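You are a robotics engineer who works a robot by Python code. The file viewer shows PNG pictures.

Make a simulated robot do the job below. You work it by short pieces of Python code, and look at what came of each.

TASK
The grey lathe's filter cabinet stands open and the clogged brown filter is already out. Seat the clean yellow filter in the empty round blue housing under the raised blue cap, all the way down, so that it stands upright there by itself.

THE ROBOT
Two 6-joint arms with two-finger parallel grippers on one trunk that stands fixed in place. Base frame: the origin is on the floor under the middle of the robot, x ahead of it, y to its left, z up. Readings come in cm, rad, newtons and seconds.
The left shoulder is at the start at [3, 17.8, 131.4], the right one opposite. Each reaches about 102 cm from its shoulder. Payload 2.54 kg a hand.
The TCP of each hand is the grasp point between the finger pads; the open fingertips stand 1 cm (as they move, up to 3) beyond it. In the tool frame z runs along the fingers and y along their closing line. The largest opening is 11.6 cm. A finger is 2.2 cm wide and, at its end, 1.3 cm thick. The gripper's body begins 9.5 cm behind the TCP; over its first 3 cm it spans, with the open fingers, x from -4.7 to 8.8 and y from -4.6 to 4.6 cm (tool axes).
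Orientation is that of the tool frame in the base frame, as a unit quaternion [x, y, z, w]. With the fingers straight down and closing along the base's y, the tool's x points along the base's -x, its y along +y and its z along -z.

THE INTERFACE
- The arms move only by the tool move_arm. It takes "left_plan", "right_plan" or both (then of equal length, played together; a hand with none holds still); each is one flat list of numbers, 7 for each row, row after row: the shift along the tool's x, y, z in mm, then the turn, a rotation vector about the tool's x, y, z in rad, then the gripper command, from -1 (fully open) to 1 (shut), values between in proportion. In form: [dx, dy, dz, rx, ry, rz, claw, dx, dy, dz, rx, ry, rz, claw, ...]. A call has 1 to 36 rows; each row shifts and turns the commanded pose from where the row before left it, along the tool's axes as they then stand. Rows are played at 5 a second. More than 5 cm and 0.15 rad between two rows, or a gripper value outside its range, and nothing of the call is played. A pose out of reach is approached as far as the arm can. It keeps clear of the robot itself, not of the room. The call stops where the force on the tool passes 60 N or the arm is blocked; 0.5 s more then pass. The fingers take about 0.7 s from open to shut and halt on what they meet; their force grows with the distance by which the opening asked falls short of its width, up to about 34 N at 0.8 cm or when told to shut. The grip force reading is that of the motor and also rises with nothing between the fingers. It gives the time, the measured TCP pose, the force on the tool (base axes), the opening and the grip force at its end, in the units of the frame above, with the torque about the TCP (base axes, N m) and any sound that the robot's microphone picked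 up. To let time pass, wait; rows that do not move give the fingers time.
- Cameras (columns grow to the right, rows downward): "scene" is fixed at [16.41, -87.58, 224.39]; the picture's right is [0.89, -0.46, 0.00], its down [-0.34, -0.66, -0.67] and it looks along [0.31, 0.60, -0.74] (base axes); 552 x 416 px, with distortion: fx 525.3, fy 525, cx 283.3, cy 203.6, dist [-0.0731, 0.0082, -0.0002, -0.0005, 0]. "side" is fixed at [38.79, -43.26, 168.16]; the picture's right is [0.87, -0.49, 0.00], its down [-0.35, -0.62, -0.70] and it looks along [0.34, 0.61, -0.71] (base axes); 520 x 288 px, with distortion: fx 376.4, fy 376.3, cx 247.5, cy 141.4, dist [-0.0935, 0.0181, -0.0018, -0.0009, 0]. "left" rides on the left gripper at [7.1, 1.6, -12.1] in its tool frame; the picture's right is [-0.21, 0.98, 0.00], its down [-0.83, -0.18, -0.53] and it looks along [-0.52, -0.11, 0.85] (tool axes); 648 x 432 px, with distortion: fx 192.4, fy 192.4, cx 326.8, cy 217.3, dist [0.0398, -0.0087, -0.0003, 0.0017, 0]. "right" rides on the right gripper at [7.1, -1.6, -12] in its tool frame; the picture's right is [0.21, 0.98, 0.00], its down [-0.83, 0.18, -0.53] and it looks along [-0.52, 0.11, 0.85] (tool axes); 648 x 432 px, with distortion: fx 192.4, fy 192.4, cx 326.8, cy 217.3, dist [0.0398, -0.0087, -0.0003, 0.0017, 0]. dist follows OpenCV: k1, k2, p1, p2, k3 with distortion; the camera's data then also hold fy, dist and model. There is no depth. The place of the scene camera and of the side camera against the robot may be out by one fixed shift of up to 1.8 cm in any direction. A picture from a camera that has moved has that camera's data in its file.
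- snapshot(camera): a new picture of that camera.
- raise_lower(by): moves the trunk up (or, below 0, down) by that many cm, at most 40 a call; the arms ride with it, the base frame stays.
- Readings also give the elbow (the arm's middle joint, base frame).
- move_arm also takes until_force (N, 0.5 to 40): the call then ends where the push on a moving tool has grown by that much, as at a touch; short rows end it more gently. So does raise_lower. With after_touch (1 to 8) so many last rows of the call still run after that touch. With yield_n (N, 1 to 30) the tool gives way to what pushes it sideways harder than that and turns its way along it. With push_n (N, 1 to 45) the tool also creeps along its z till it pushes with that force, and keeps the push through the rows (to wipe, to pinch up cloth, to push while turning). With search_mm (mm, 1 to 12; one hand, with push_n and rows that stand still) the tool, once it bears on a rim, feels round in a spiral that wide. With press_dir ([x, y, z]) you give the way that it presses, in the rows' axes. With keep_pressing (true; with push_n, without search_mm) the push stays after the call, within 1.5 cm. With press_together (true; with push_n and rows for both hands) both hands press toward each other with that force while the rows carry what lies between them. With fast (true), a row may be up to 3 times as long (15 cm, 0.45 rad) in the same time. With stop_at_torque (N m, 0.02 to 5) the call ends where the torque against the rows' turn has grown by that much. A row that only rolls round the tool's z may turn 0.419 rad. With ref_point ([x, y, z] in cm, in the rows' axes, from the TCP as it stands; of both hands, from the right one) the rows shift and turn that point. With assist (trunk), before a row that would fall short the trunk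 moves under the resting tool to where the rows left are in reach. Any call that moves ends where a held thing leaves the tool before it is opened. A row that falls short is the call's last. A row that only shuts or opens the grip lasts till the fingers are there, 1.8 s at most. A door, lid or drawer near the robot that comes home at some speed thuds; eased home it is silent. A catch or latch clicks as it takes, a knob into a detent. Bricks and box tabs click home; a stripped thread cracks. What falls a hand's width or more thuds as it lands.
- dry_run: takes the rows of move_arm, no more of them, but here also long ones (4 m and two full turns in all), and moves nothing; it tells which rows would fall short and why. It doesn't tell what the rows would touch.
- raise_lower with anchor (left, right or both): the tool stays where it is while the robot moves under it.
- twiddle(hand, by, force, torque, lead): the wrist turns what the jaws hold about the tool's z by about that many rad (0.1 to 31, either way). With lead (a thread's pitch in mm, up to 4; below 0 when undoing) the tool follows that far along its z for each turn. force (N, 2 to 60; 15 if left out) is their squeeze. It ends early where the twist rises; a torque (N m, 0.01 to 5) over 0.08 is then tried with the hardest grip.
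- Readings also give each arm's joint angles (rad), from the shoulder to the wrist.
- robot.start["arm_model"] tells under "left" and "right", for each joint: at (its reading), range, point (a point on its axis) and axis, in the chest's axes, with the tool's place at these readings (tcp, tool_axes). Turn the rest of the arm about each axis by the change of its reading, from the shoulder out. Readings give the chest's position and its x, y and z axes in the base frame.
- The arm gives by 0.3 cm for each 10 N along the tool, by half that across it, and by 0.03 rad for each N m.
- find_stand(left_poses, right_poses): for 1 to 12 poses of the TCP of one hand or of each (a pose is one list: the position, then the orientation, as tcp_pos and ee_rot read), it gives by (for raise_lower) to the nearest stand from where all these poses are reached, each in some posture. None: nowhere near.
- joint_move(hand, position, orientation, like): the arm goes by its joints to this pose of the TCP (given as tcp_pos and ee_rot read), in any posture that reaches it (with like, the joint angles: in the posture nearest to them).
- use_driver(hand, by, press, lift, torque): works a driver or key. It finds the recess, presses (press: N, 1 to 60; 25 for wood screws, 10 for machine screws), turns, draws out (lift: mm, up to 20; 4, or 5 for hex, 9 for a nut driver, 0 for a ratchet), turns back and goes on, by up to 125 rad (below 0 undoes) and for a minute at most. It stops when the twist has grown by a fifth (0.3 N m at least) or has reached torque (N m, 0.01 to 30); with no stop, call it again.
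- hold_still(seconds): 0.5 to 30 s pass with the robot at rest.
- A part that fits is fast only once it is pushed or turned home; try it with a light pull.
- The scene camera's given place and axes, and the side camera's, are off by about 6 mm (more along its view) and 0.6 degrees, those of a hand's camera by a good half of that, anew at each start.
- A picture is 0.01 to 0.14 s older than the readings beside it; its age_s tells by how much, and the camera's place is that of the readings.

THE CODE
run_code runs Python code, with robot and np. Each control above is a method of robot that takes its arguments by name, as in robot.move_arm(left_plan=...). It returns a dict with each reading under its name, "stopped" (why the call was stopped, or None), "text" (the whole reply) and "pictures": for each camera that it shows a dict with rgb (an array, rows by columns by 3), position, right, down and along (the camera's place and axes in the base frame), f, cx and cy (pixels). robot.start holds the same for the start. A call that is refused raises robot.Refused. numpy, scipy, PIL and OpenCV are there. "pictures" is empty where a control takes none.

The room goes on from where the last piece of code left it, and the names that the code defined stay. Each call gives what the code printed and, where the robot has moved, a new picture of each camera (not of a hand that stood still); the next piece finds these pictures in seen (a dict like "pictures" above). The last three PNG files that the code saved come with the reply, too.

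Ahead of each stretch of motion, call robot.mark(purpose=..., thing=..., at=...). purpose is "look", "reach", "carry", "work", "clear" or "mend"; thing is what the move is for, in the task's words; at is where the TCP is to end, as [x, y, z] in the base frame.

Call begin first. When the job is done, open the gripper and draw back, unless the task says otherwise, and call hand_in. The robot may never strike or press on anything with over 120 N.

Request:
begin()

```text
The code runs in /workdir/runs/start0.
time_s: 0.0
left_tcp_pos: [48.88, 17.28, 128.18]
left_ee_rot: [0.001, 1.0, 0.0, -0.001]
left_ft_force: [-0.2, -0.1, -0.9]
left_moment: [0.0, 0.0, 0.0]
left_width: 11.62
left_grasp_force: 0.1
left_joint angles: [-0.01, 0.162, 0.0, 1.991, 0.0, 1.569, 0.01]
left_elbow: [8.8, 17.67, 166.21]
right_tcp_pos: [41.36, -23.1, 121.43]
right_ee_rot: [0.0, 1.0, 0.0, -0.001]
right_ft_force: [-0.5, -0.3, -0.1]
right_moment: [-0.03, 0.01, 0.01]
right_width: 11.61
right_grasp_force: 0.0
right_joint angles: [0.14, 0.084, 0.0, 2.246, 0.0, 1.569, -0.14]
right_elbow: [6.09, -18.27, 166.77]
trunk travel left (down, up): [-36.2, 17.8]
chest position: [0.19, 0.02, 131.17]
chest axes: [[1.0, 0.0, -0.0022], [0.0, 1.0, 0.0001], [0.0022, -0.0001, 1.0]]
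at 0 s; pictures: scene, right, left, side
```

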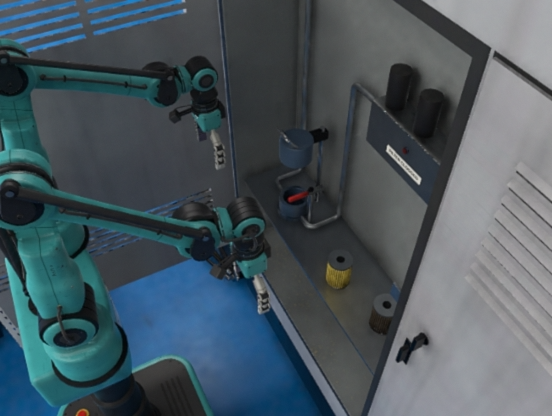

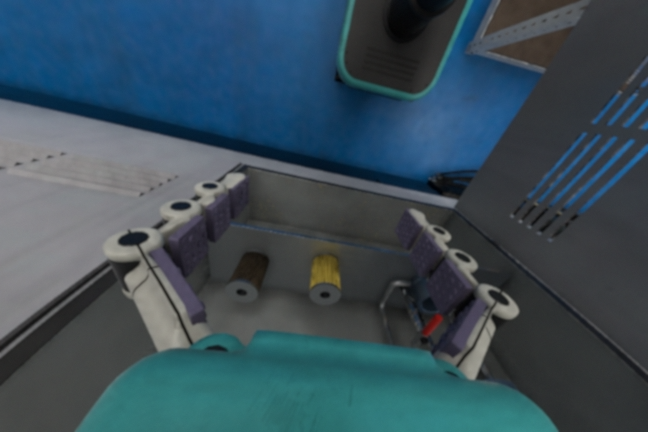

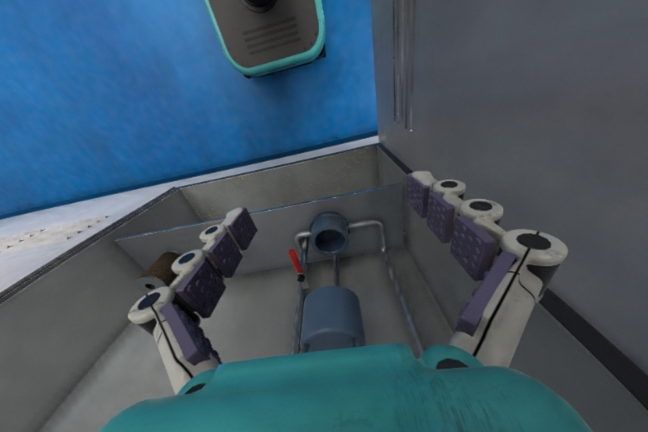

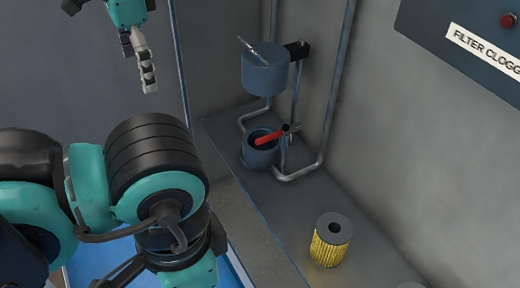

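```python
import cv2, pickle
from PIL import Image
P=robot.start['pictures']
for k,v in P.items():
    print(k,{a:(b if a!='rgb' else b.shape) for a,b in v.items()})
print(robot.start.keys())
print(robot.start['arm_model'])
def crop(p,box,s,name):
    im=Image.fromarray(p['rgb']).crop(box); im=im.resize((im.width*s,im.height*s),Image.BICUBIC); im.save(name)
crop(P['side'],(200,20,400,288),5,'a.png')
crop(P['scene'],(240,100,420,350),5,'b.png')
crop(P['left'],(260,180,420,360),6,'c.png')
```

```text
scene {'position': array([ 16.41, -87.58, 224.39]), 'right': array([ 0.8856, -0.4645,  0.    ]), 'down': array([-0.3436, -0.655 , -0.673 ]), 'along': array([ 0.3126,  0.596 , -0.7397]), 'f': 525.3, 'cx': 283.3, 'cy': 203.6, 'fy': 525.0, 'dist': array([-0.0731,  0.0082, -0.0002, -0.0005,  0.    ]), 'model': 'radial', 'age_s': 0.115, 'rgb': (416, 552, 3)}
right {'position': array([ 34.28, -24.83, 133.5 ]), 'right': array([-2.157e-01,  9.765e-01, -7.000e-04]), 'down': array([0.8258, 0.1828, 0.5334]), 'along': array([ 0.5211,  0.1145, -0.8458]), 'f': 192.4, 'cx': 326.8, 'cy': 217.3, 'fy': 192.4, 'dist': array([ 0.0398, -0.0087, -0.0003,  0.0017,  0.    ]), 'model': 'radial', 'age_s': 0.126, 'rgb': (432, 648, 3)}
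left {'position': array([ 41.92,  18.75, 140.25]), 'right': array([0.215 , 0.9766, 0.    ]), 'down': array([ 0.8253, -0.1817,  0.5347]), 'along': array([ 0.5222, -0.1149, -0.845 ]), 'f': 192.4, 'cx': 326.8, 'cy': 217.3, 'fy': 192.4, 'dist': array([ 0.0398, -0.0087, -0.0003,  0.0017,  0.    ]), 'model': 'radial', 'age_s': 0.122, 'rgb': (432, 648, 3)}
side {'position': array([ 38.79, -43.26, 168.16]), 'right': array([ 0.8741, -0.4857,  0.    ]), 'down': array([-0.3468, -0.624 , -0.7002]), 'along': array([ 0.3401,  0.6121, -0.7139]), 'f': 376.4, 'cx': 247.5, 'cy': 141.4, 'fy': 376.3, 'dist': array([-0.0935,  0.0181, -0.0018, -0.0009,  0.    ]), 'model': 'radial', 'age_s': 0.111, 'rgb': (288, 520, 3)}
dict_keys(['stopped', 'text', 'time_s', 'left_tcp_pos', 'left_ee_rot', 'left_ft_force', 'left_moment', 'left_width', 'left_grasp_force', 'left_joint angles', 'left_elbow', 'right_tcp_pos', 'right_ee_rot', 'right_ft_force', 'right_moment', 'right_width', 'right_grasp_force', 'right_joint angles', 'right_elbow', 'trunk travel left (down, up)', 'chest position', 'chest axes', 'pictures', 'arm_model'])
{'left': {'at': [-0.01134, 0.16144, 0.0, 1.99072, 0.0, 1.5694, 0.01134], 'range': [[-2.25147, 2.25147], [-0.90757, 1.46608], [0.0, 0.0], [0.48869, 2.9147], [-2.86234, 2.86234], [-2.00713, 2.00713], [-3.00197, 3.00197]], 'point': [[2.74, 17.83, -16.24], [2.71, 17.83, 0.14], [4.39, 17.81, 10.61], [8.31, 17.77, 35.05], [38.15, 17.43, 21.81], [48.15, 17.32, 21.83], [48.17, 17.32, 15.33]], 'axis': [[-0.0022, 0.0001, 1.0], [0.0, 0.0, 0.0], [0.0, 0.0, 0.0], [0.0, 0.0, 0.0], [-0.9999, 0.0113, -0.0022], [0.0113, 0.9999, -0.0001], [-0.0036, 0.0001, 1.0]], 'slides': [False, False, False, False, False, False, False], 'tcp': [48.23, 17.31, -2.67], 'tool_axes': [[-1.0, 0.0, -0.0036], [0.0, 1.0, -0.0001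], [0.0036, -0.0001, -1.0]]}, 'right': {'at': [0.13893, 0.08343, 0.0, 2.24606, 0.00017, 1.56957, -0.13893], 'range': [[-2.25147, 2.25147], [-0.90757, 1.46608], [0.0, 0.0], [0.48869, 2.9147], [-2.86234, 2.86234], [-2.00713, 2.00713], [-3.00197, 3.00197]], 'point': [[2.74, -17.8, -16.23], [2.71, -17.8, 0.14], [3.56, -17.92, 10.71], [5.54, -18.2, 35.38], [30.82, -21.73, 15.04], [40.72, -23.11, 15.06], [40.75, -23.12, 8.56]], 'axis': [[0.0022, -0.0001, -1.0], [0.0, 0.0, 0.0], [0.0, 0.0, 0.0], [0.0, 0.0, 0.0], [0.9904, -0.1385, 0.0022], [0.1385, 0.9904, 0.0003], [0.0035, -0.0002, -1.0]], 'slides': [False, False, False, False, False, False, False], 'tcp': [40.81, -23.12, -9.44], 'tool_axes': [[-1.0, 0.0, -0.0035], [-0.0001, 1.0, -0.0002], [0.0035, -0.0002, -1.0]]}}
at 0 s; pictures: a.png, b.png, c.png
```

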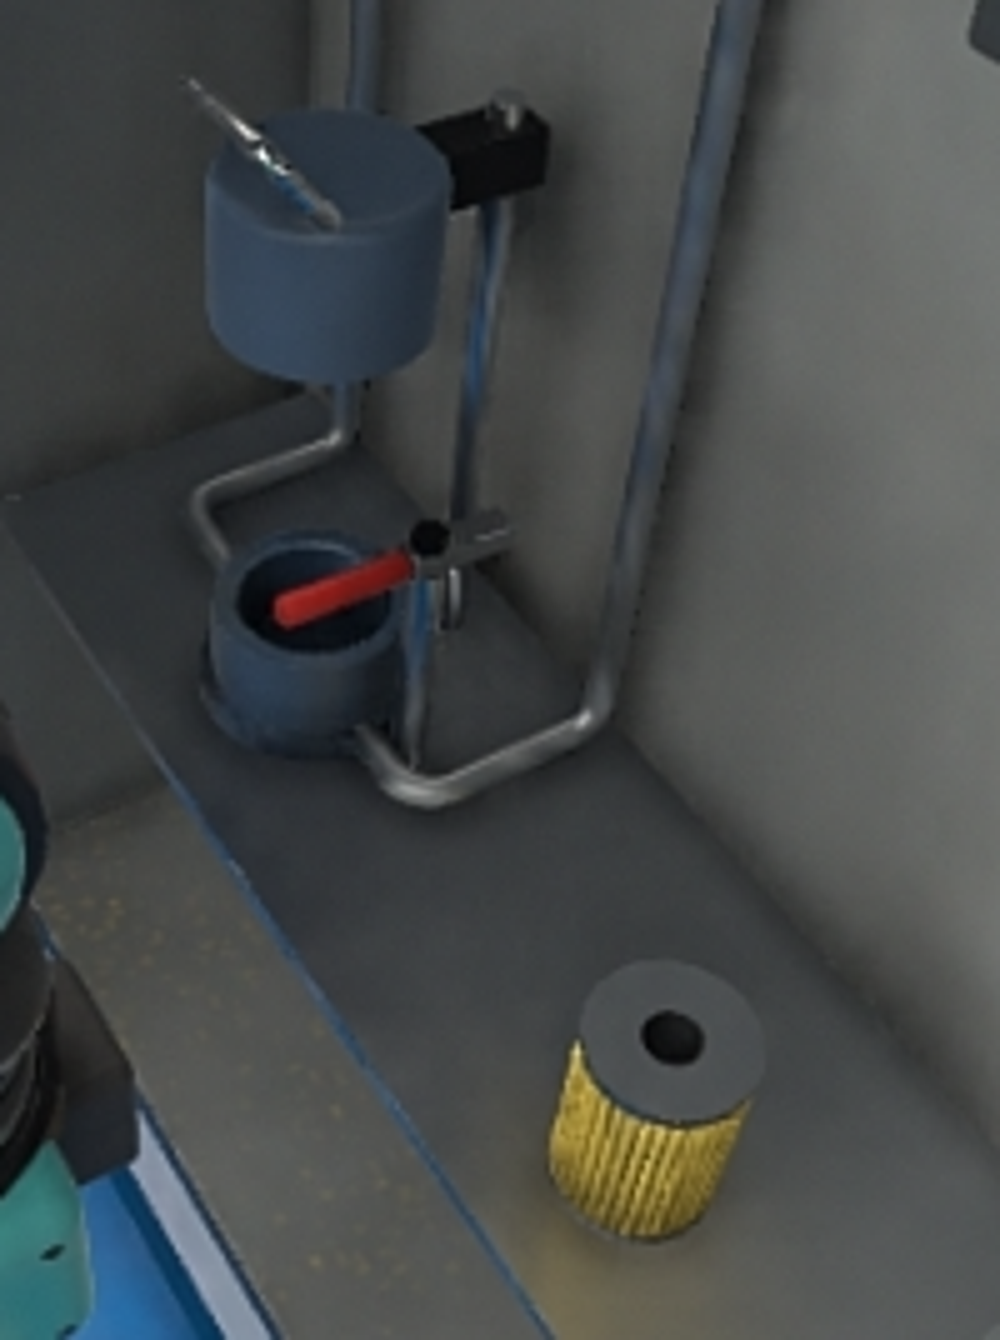

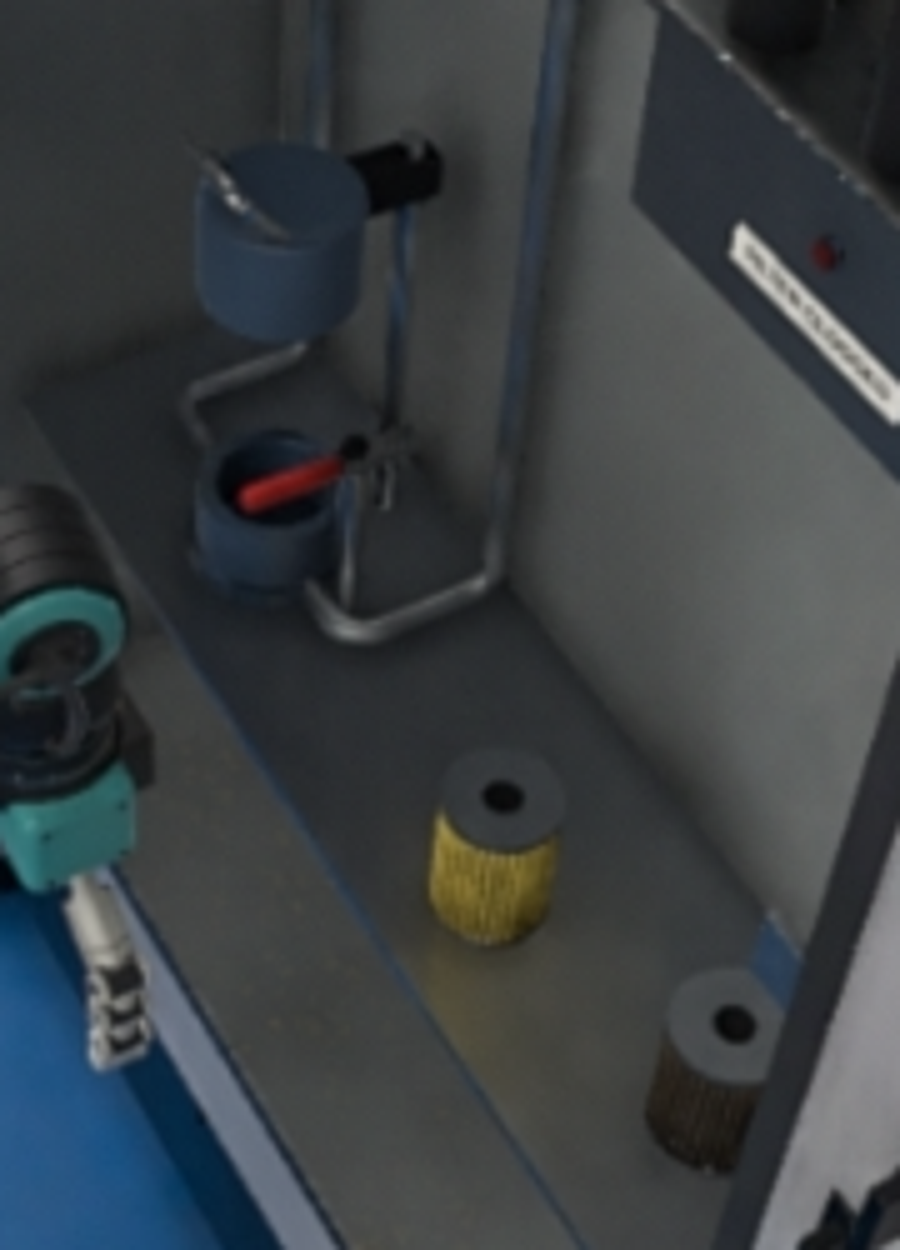

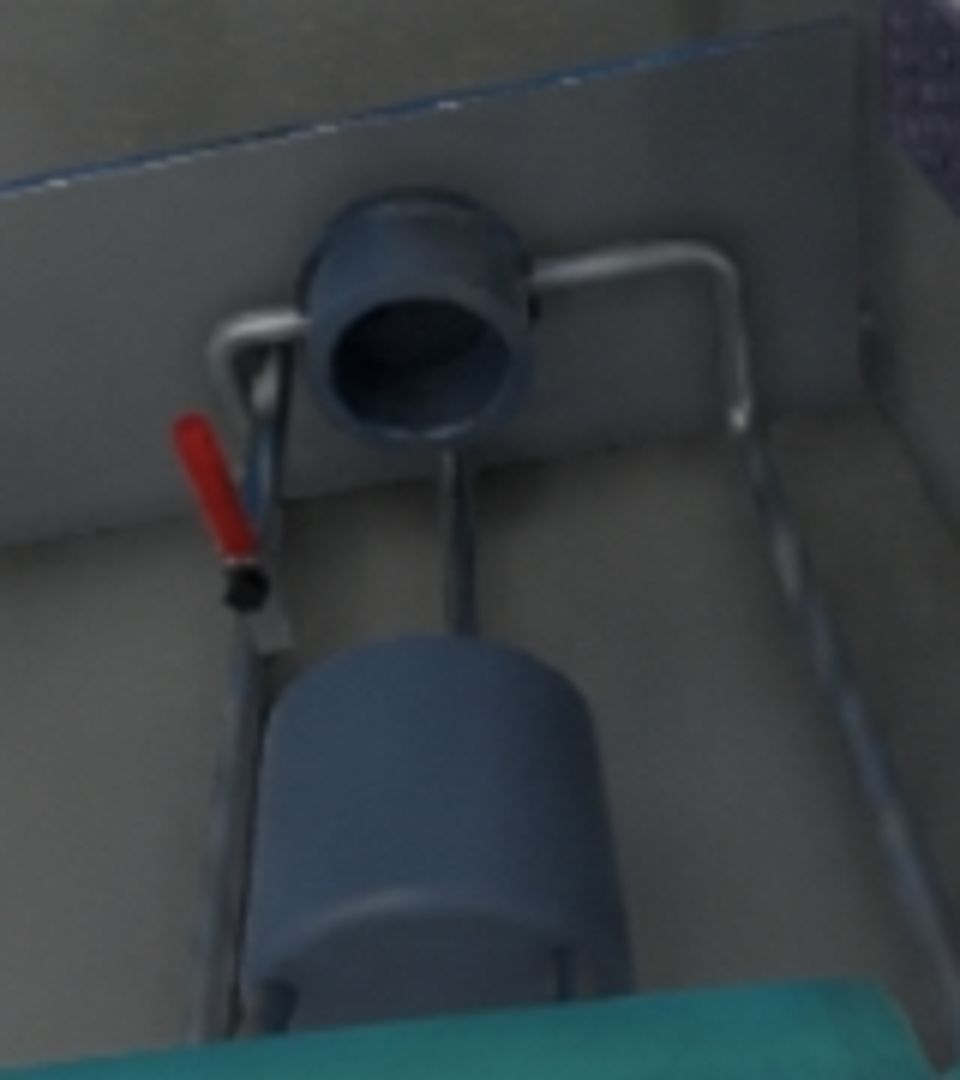

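```python
crop(P['right'],(200,220,460,360),5,'a.png')
crop(P['scene'],(0,0,552,416),3,'b.png')
crop(P['left'],(0,0,648,432),2,'c.png')
```

```text
at 0 s; pictures: a.png, b.png, c.png
```

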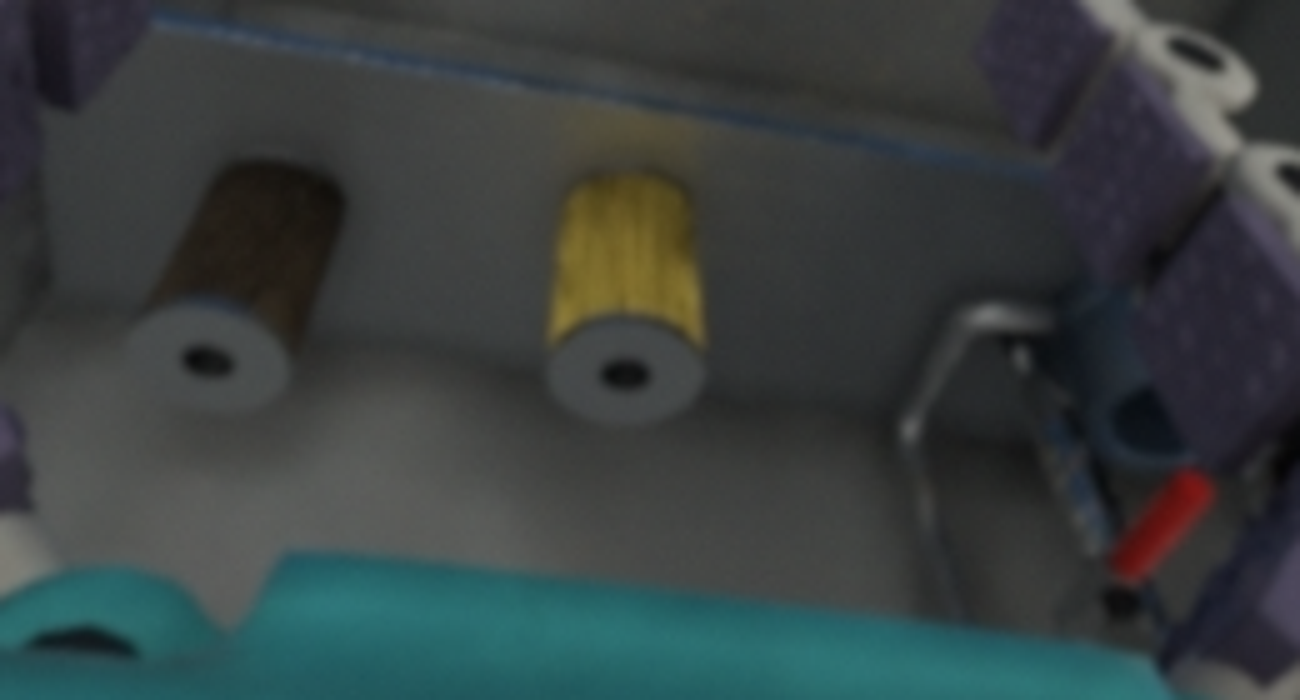

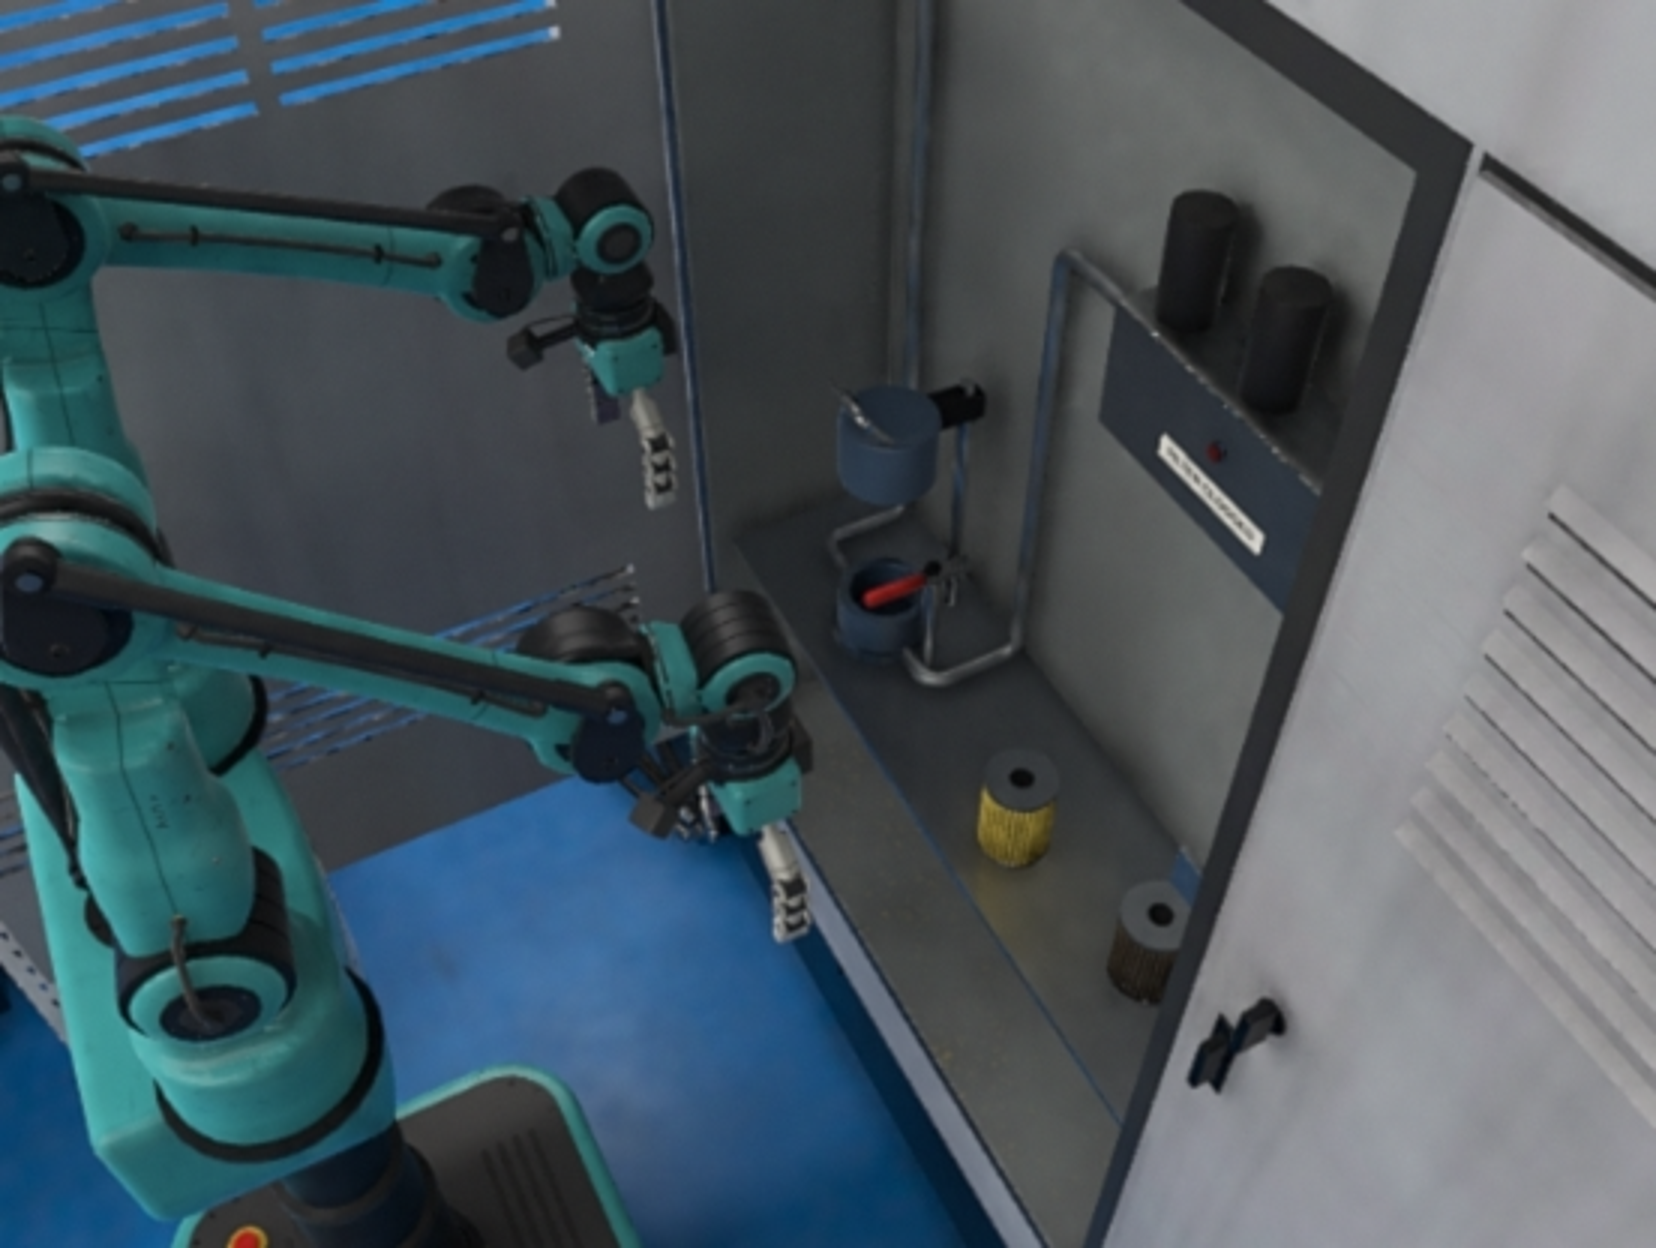

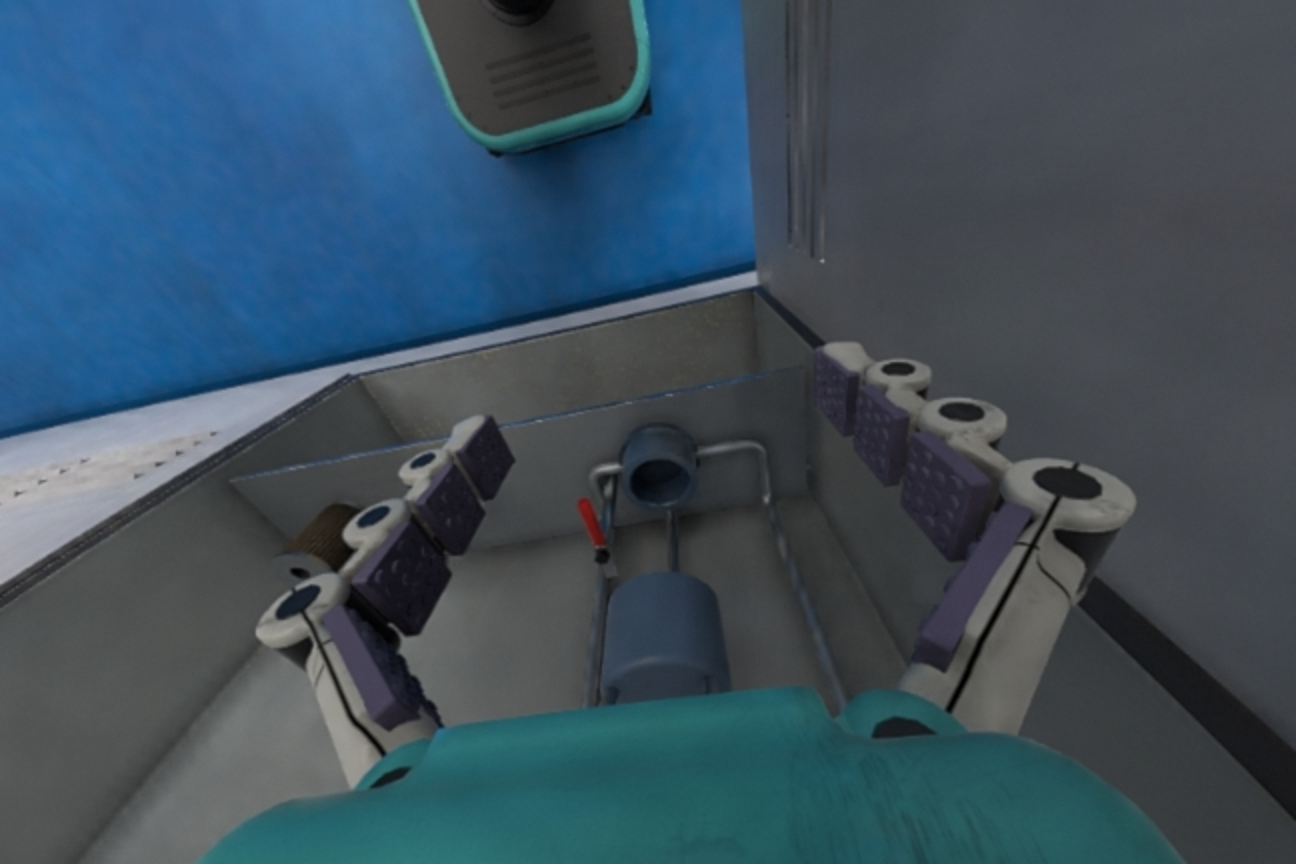

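```python
from scipy.spatial.transform import Rotation as R
from scipy.optimize import least_squares
def KD(p): return np.array([[p['f'],0,p['cx']],[0,p.get('fy',p['f']),p['cy']],[0,0,1]]),np.array(p['dist'],float)
def RC(p): return np.array([p['right'],p['down'],p['along']],float)
def ray(p,uv):
    K,D=KD(p)
    n=cv2.undistortPointsIter(np.array([[uv]],float),K,D,None,None,(3,100,1e-9))[0,0]
    d=RC(p).T@np.array([n[0],n[1],1]); return np.array(p['position'],float),d/np.linalg.norm(d)
def proj(p,X):
    X=np.atleast_2d(np.array(X,float)); K,D=KD(p)
    c=(X-p['position'])@RC(p).T
    return cv2.projectPoints(c,np.zeros(3),np.zeros(3),K,D)[0][:,0]
def tri(obs):
    A=np.zeros((3,3));b=np.zeros(3);rs=[]
    for p,uv in obs:
        o,d=ray(p,uv);M=np.eye(3)-np.outer(d,d);A+=M;b+=M@o;rs.append((o,M))
    X=np.linalg.solve(A,b)
    return X.round(2),[round(float(np.linalg.norm(M@(X-o))),2) for o,M in rs]
def onz(p,uv,z):
    o,d=ray(p,uv);return (o+d*(z-o[2])/d[2]).round(2)
def un(x,y,x0,y0,s): return ((x+.5)/s-.5+x0,(y+.5)/s-.5+y0)
sd=lambda x,y:(P['side'],un(x,y,200,20,5))
sc=lambda x,y:(P['scene'],un(x,y,240,100,5))
lf=lambda x,y:(P['left'],un(x,y,260,180,6))
rt=lambda x,y:(P['right'],un(x,y,200,220,5))
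sc3=lambda x,y:(P['scene'],un(x,y,0,0,3))
lf2=lambda x,y:(P['left'],un(x,y,0,0,2))
print('ytop',tri([sd(672,1037),sc(503,796),rt(625,373)]))
print('btop',tri([sc(735,1025),rt(208,361),lf2(300,573)]))
print('housing top',tri([sd(315,592),sc(272,478),lf(420,365)]))
print('lever pivot',tri([sd(430,537),sc(353,447),lf(245,590),rt(1122,603)]))
print('lever end',tri([sd(280,613),sc(245,500),lf(188,425),rt(1198,483)]))
print('cap top',tri([sd(328,172),sc(282,195)]))
print('shelf left front',tri([sd(5,497),sc(22,398),lf(850,20)]))
print('elbow pipe',tri([sd(600,715),sc(493,577),rt(908,433)]))
print('pipe front',tri([sd(420,795),sc(352,632),rt(975,315),lf(228,335)]))
print('pipe left',tri([sd(200,500),sc(187,400),lf(722,260)]))
```

```text
ytop (array([ 71.52, -17.53, 105.59]), [0.5, 0.48, 0.43])
btop (array([ 73.95, -35.8 , 106.03]), [0.43, 0.5, 0.19])
housing top (array([ 73.37,  12.73, 101.72]), [0.84, 0.42, 0.5])
lever pivot (array([ 74.67,   5.52, 111.09]), [0.76, 0.47, 0.25, 0.44])
lever end (array([ 67.21,   5.57, 110.04]), [0.64, 0.36, 0.21, 0.45])
cap top (array([ 70.9 ,   8.25, 129.73]), [0.26, 0.26])
shelf left front (array([64.66, 32.89, 95.45]), [1.28, 0.48, 0.81])
elbow pipe (array([83.73,  2.23, 97.86]), [0.75, 0.55, 0.67])
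pipe front (array([73.84,  3.15, 96.49]), [0.7, 0.32, 0.57, 0.56])
pipe left (array([74.38, 26.68, 96.28]), [0.8, 0.51, 0.3])
at 0 s; pictures: none, as the robot has not moved
```

```python
pts={'ytop':[sd(672,1037),sc(503,796),rt(625,373)],
'btop':[sc(735,1025),rt(208,361),lf2(300,573)],
'htop':[sd(315,592),sc(272,478),lf(420,365)],
'pivot':[sd(430,537),sc(353,447),lf(245,590),rt(1122,603)],
'lend':[sd(280,613),sc(245,500),lf(188,425),rt(1198,483)],
'shelfLF':[sd(5,497),sc(22,398),lf(850,20)],
'elb':[sd(600,715),sc(493,577),rt(908,433)],
'pf':[sd(420,795),sc(352,632),rt(975,315),lf(228,335)],
'pl':[sd(200,500),sc(187,400),lf(722,260)],
'pl2':[sd(342,437),sc(303,350),lf(740,415)],
}
names=['scene','side','left','right']
def adj(p,dx,dr):
    q=dict(p);M=R.from_rotvec(dr).as_matrix()
    q['position']=np.array(p['position'])+dx
    for k in('right','down','along'): q[k]=M@np.array(p[k])
    return q
def nm(p):
    for n in names:
        if P[n] is p: return n
def cams(x):
    C={}
    for i,n in enumerate(names):
        C[n]=adj(P[n],x[3+6*i:6+6*i]+(x[:3] if i<2 else 0),x[6+6*i:9+6*i])
    return C
def res(x):
    C=cams(x);r=list(x[:3]/0.9)
    for i in range(4):
        s=1 if i<2 else .55
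        r+=list(x[3+6*i:6+6*i]/(.4*s))+list(x[6+6*i:9+6*i]/(.0065*s))
    for j,(k,o) in enumerate(pts.items()):
        for p,uv in o: r+=list((proj(C[nm(p)],x[27+3*j:30+3*j])[0]-uv)/(.4 if k in('ytop','btop','htop','pivot') else 0.9))
    return np.array(r)
x0=np.r_[np.zeros(27),np.concatenate([tri(o)[0] for o in pts.values()])]
s=least_squares(res,x0);print(s.cost,s.x[:27].round(3))
C=cams(s.x)
for j,k in enumerate(pts): print(k,s.x[27+3*j:30+3*j].round(2))
def circ(c,r,n=60):
    t=np.linspace(0,2*np.pi,n);return np.c_[c[0]+r*np.cos(t),c[1]+r*np.sin(t),np.full(n,c[2])]
def overlay(p,box,s,curves,name,gain=1.0):
    im=Image.fromarray(p['rgb']).crop(box); im=np.array(im.resize((im.width*s,im.height*s),Image.BICUBIC))
    im=np.clip(im*float(gain),0,255).astype(np.uint8)
    for c in curves:
        uv=(proj(p,c)-box[:2]+.5)*s-.5
        cv2.polylines(im,[np.round(uv*16).astype(np.int32)],False,(0,255,0),1,cv2.LINE_AA,4)
    Image.fromarray(im).save(name)
```

```text
11.37530923295882 [-0.009  0.688 -0.2    0.081  0.116 -0.009 -0.001 -0.002  0.001 -0.083
  0.02  -0.031 -0.003  0.003  0.011  0.204  0.047 -0.048  0.004 -0.003
 -0.002 -0.203 -0.088  0.06  -0.002  0.001  0.   ]
ytop [ 70.9  -17.33 106.07]
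btop [ 73.9  -35.5  106.12]
htop [ 72.77  12.95 102.24]
pivot [ 74.27   5.79 111.27]
lend [ 66.87   5.83 110.2 ]
shelfLF [64.04 32.72 96.19]
elb [83.1   2.43 98.13]
pf [73.47  3.42 96.69]
pl [73.63 26.59 97.1 ]
pl2 [82.73 26.71 97.69]
at 0 s; pictures: none, as the robot has not moved
```

```python
F=np.array([70.9,-17.33,106.07]);H=np.array([72.77,12.95,102.24])
def model():
    cs=[circ(F,3.45),circ([F[0],F[1],95.8],3.45),circ(H,3.75),circ(H,4.8),circ([H[0],H[1],95.8],5.2)]
    for z in(118,126): cs.append(circ([H[0],H[1],z],4.8))
    return cs
overlay(C['side'],(200,20,400,288),5,model(),'a.png',1.4)
overlay(C['scene'],(240,100,420,350),5,model(),'b.png',1.4)
overlay(C['left'],(260,180,420,360),6,model(),'c.png',1.4)
```

```text
at 0 s; pictures: a.png, b.png, c.png
```

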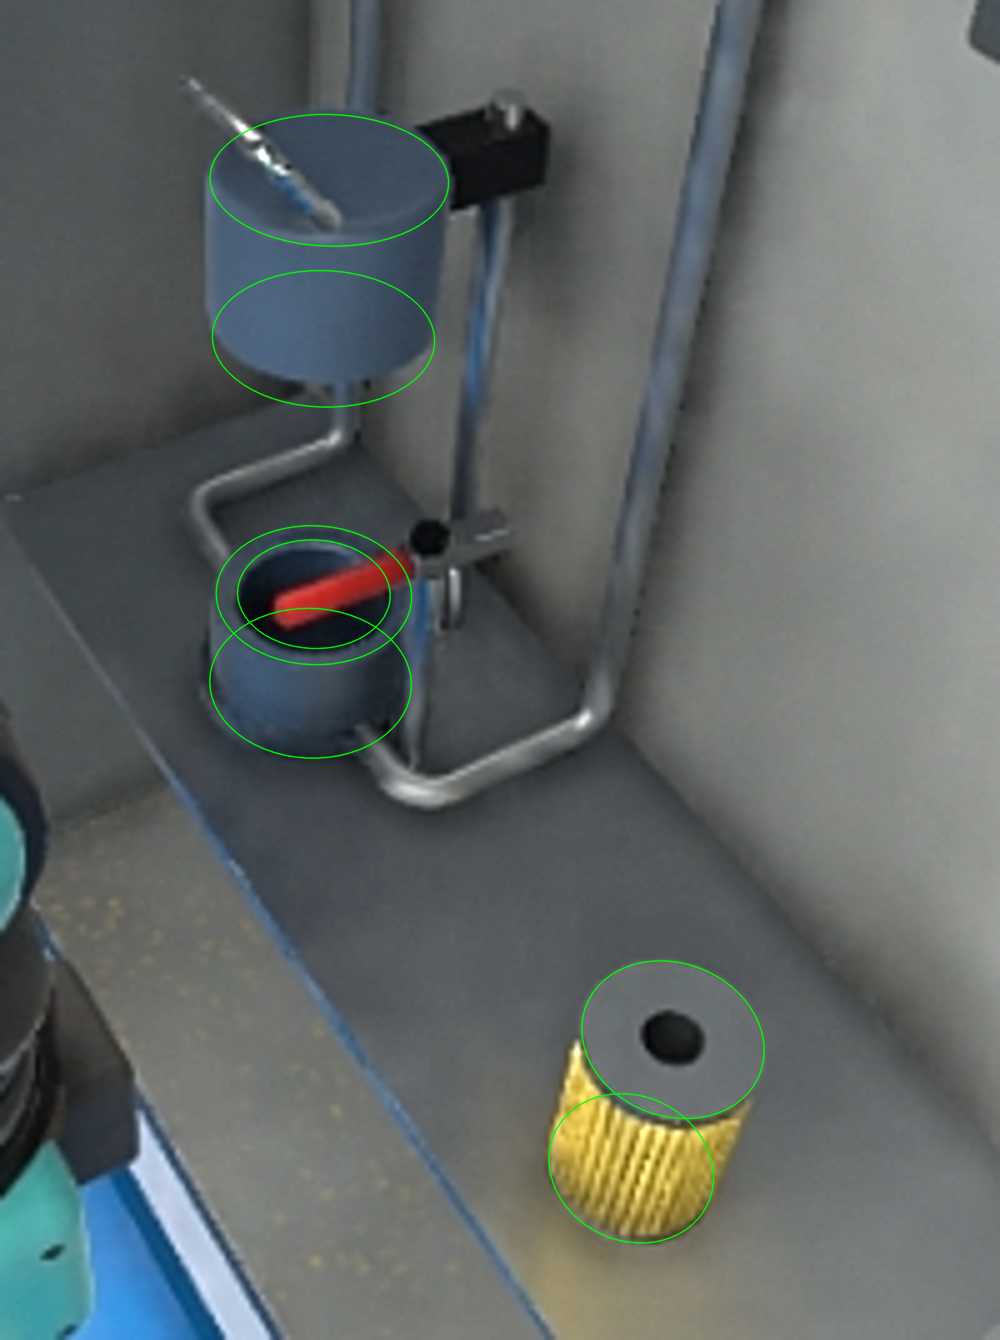

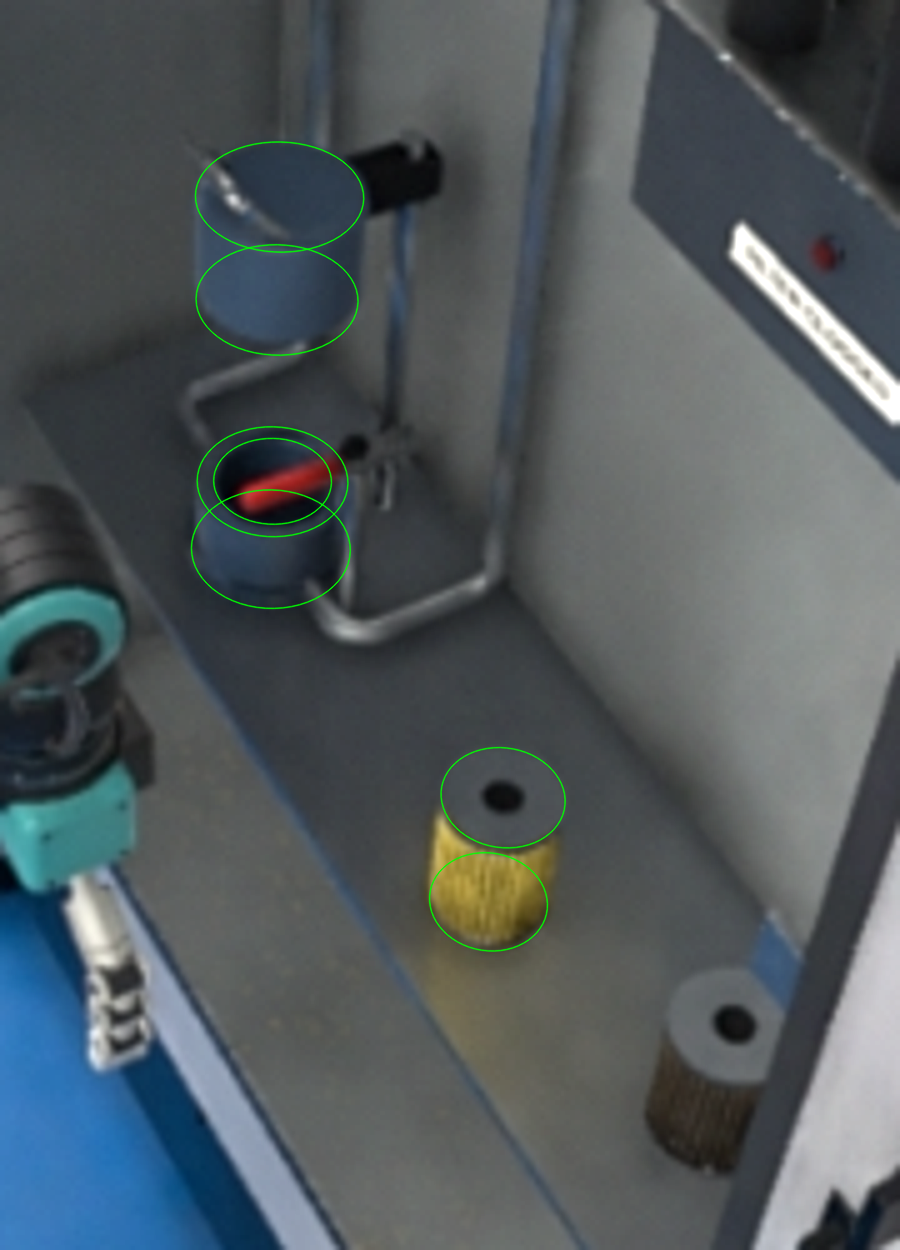

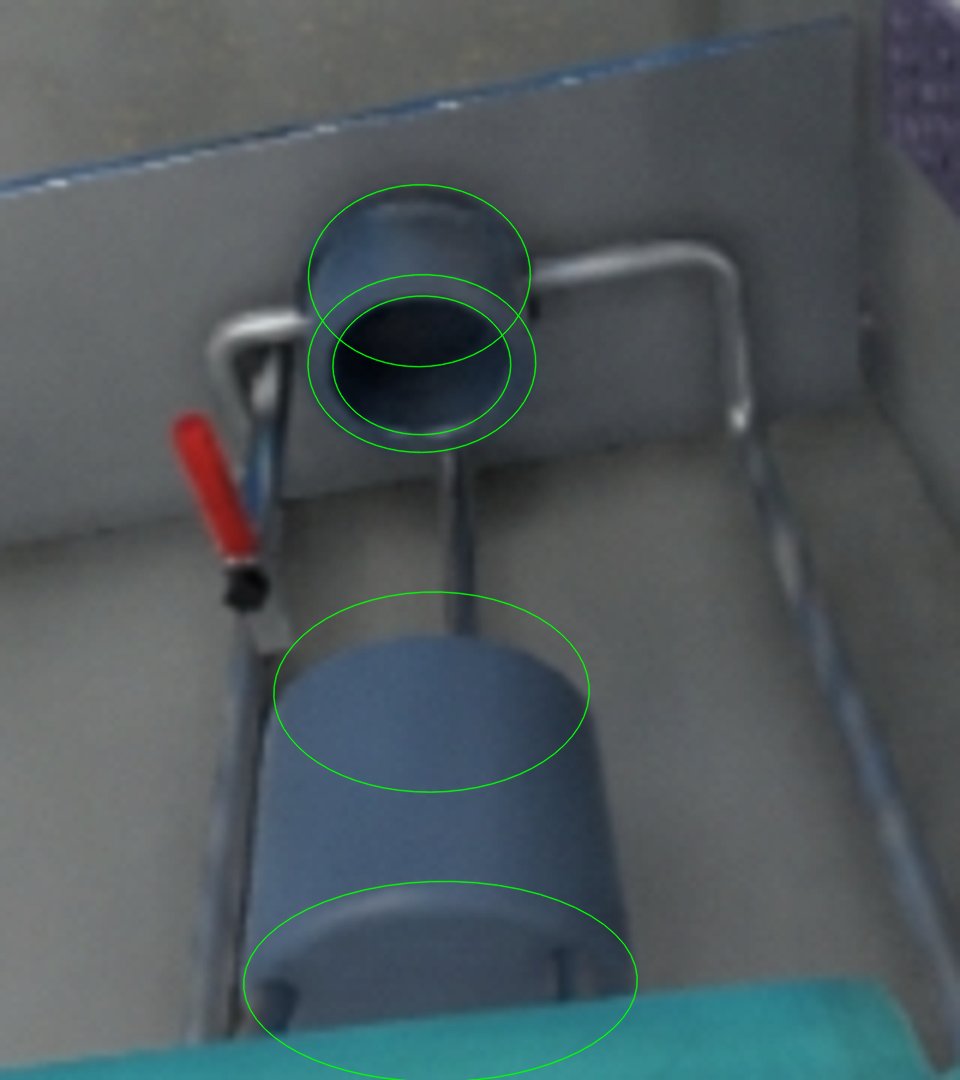

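```python
def ori(pitch,yaw):
    p,y=np.radians([pitch,yaw])
    z=np.array([np.cos(p)*np.cos(y),np.cos(p)*np.sin(y),-np.sin(p)]);yy=np.array([-np.sin(y),np.cos(y),0])
    return R.from_matrix(np.c_[np.cross(yy,z),yy,z])
def pose(p,r): return [float(a) for a in list(p)+list(r.as_quat())]
keys=[([61.8,-13.1,106],ori(20,-25)),([70.4,-17.1,104.7],ori(20,-25)),([66,-10,111],ori(20,-22)),([60,3,112.5],ori(20,-14)),([61,11,112.5],ori(20,-10)),([72.3,13,112.5],ori(20,-10)),([72.3,13,104.7],ori(20,-10)),([61,15,107],ori(20,-10))]
print(robot.find_stand(left_poses=[pose(*k) for k in keys]))
def ik(p,r,sh):
    w=np.array(p)-24.5*r.as_matrix()[:,2];d=w-np.array([3,17.8,sh]);rr=np.hypot(d[0],d[1])-10;L=np.hypot(rr,d[2])
    A=np.arccos((35.36**2+L*L-32.65**2)/(2*35.36*L))+np.arctan2(d[2],rr);e=35.36*np.array([np.cos(A),np.sin(A)])
    return np.round([np.arctan2(d[1],d[0]),np.pi/2-A,np.arctan2(rr-e[0],d[2]-e[1])%(2*np.pi)],2)
for h in(10,15,20,25):
    print(h,[list(map(float,ik(*k,131.4-h))) for k in keys])
# cabinet front
print('cab left-bottom',tri([(C['left'],(379,143.5)),(C['right'],(455,209))]),'right-bottom',tri([(C['left'],(176,187.5)),(C['right'],(243,165))]))
```

```text
{'stopped': None, 'text': 'by: -20.0', 'by': -20.0, 'pictures': {}}
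10 [[-0.51, 0.8, 2.89], [-0.5, 0.94, 2.68], [-0.43, 0.68, 2.71], [-0.26, 0.51, 2.87], [-0.08, 0.5, 2.88], [-0.02, 0.64, 2.65], [-0.02, 0.87, 2.84], [0.03, 0.72, 3.08]]
15 [[-0.51, 0.64, 2.76], [-0.5, 0.81, 2.58], [-0.43, 0.54, 2.57], [-0.26, 0.32, 2.67], [-0.08, 0.31, 2.68], [-0.02, 0.51, 2.51], [-0.02, 0.72, 2.72], [0.03, 0.52, 2.9]]
20 [[-0.51, 0.5, 2.61], [-0.5, 0.69, 2.47], [-0.43, 0.41, 2.42], [-0.26, 0.15, 2.47], [-0.08, 0.14, 2.47], [-0.02, 0.4, 2.36], [-0.02, 0.58, 2.59], [0.03, 0.33, 2.7]]
25 [[-0.51, 0.36, 2.45], [-0.5, 0.59, 2.34], [-0.43, 0.31, 2.26], [-0.26, 0.02, 2.26], [-0.08, 0.01, 2.26], [-0.02, 0.3, 2.2], [-0.02, 0.46, 2.44], [0.03, 0.16, 2.49]]
cab left-bottom (array([61.8 , 34.94, 63.53]), [0.07, 0.07]) right-bottom (array([ 61.43, -50.13,  63.76]), [0.2, 0.2])
at 0 s; pictures: scene, side
```

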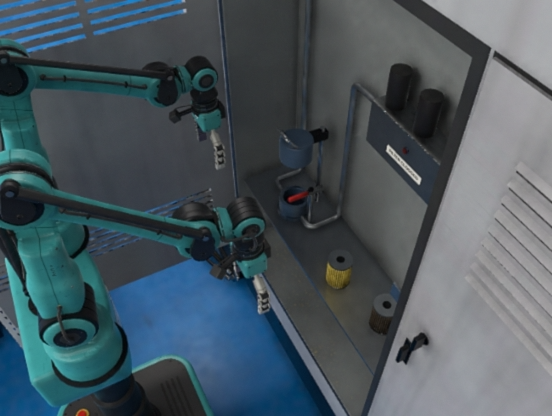

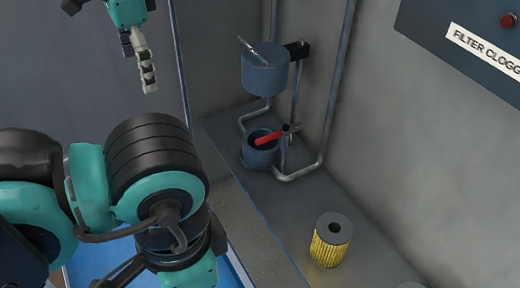

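```python
robot.mark(purpose='reach',thing='clean yellow filter',at=[48.9,17.3,108.2])
st=robot.raise_lower(by=-20);print(st['text'])
P1={k:robot.snapshot(camera=k)['pictures'][k] for k in names}
crop(P1['left'],(130,230,430,380),5,'a.png')
crop(P1['right'],(200,260,460,380),5,'b.png')
```

```text
time_s: 3.2
left_tcp_pos: [48.81, 17.17, 108.22]
left_ee_rot: [0.001, 1.0, 0.0, -0.001]
left_ft_force: [-1.2, -0.8, -0.9]
left_moment: [-0.01, 0.01, -0.03]
left_width: 11.62
left_grasp_force: 0.1
left_joint angles: [-0.012, 0.164, 0.0, 1.991, 0.0, 1.571, 0.012]
left_elbow: [8.92, 17.51, 146.45]
right_tcp_pos: [41.33, -23.02, 101.46]
right_ee_rot: [0.0, 1.0, 0.0, -0.001]
right_ft_force: [0.1, 0.2, -0.2]
right_moment: [0.02, -0.03, -0.03]
right_width: 11.61
right_grasp_force: 0.1
right_joint angles: [0.14, 0.086, 0.0, 2.246, 0.0, 1.571, -0.14]
right_elbow: [6.08, -18.14, 146.72]
trunk travel left (down, up): [-16.2, 37.8]
chest position: [0.3, -0.07, 111.3]
chest axes: [[1.0, 0.0, -0.0023], [0.0, 1.0, 0.0002], [0.0023, -0.0002, 1.0]]
at 3 s; pictures: scene, right, left, side, a.png, b.png
```

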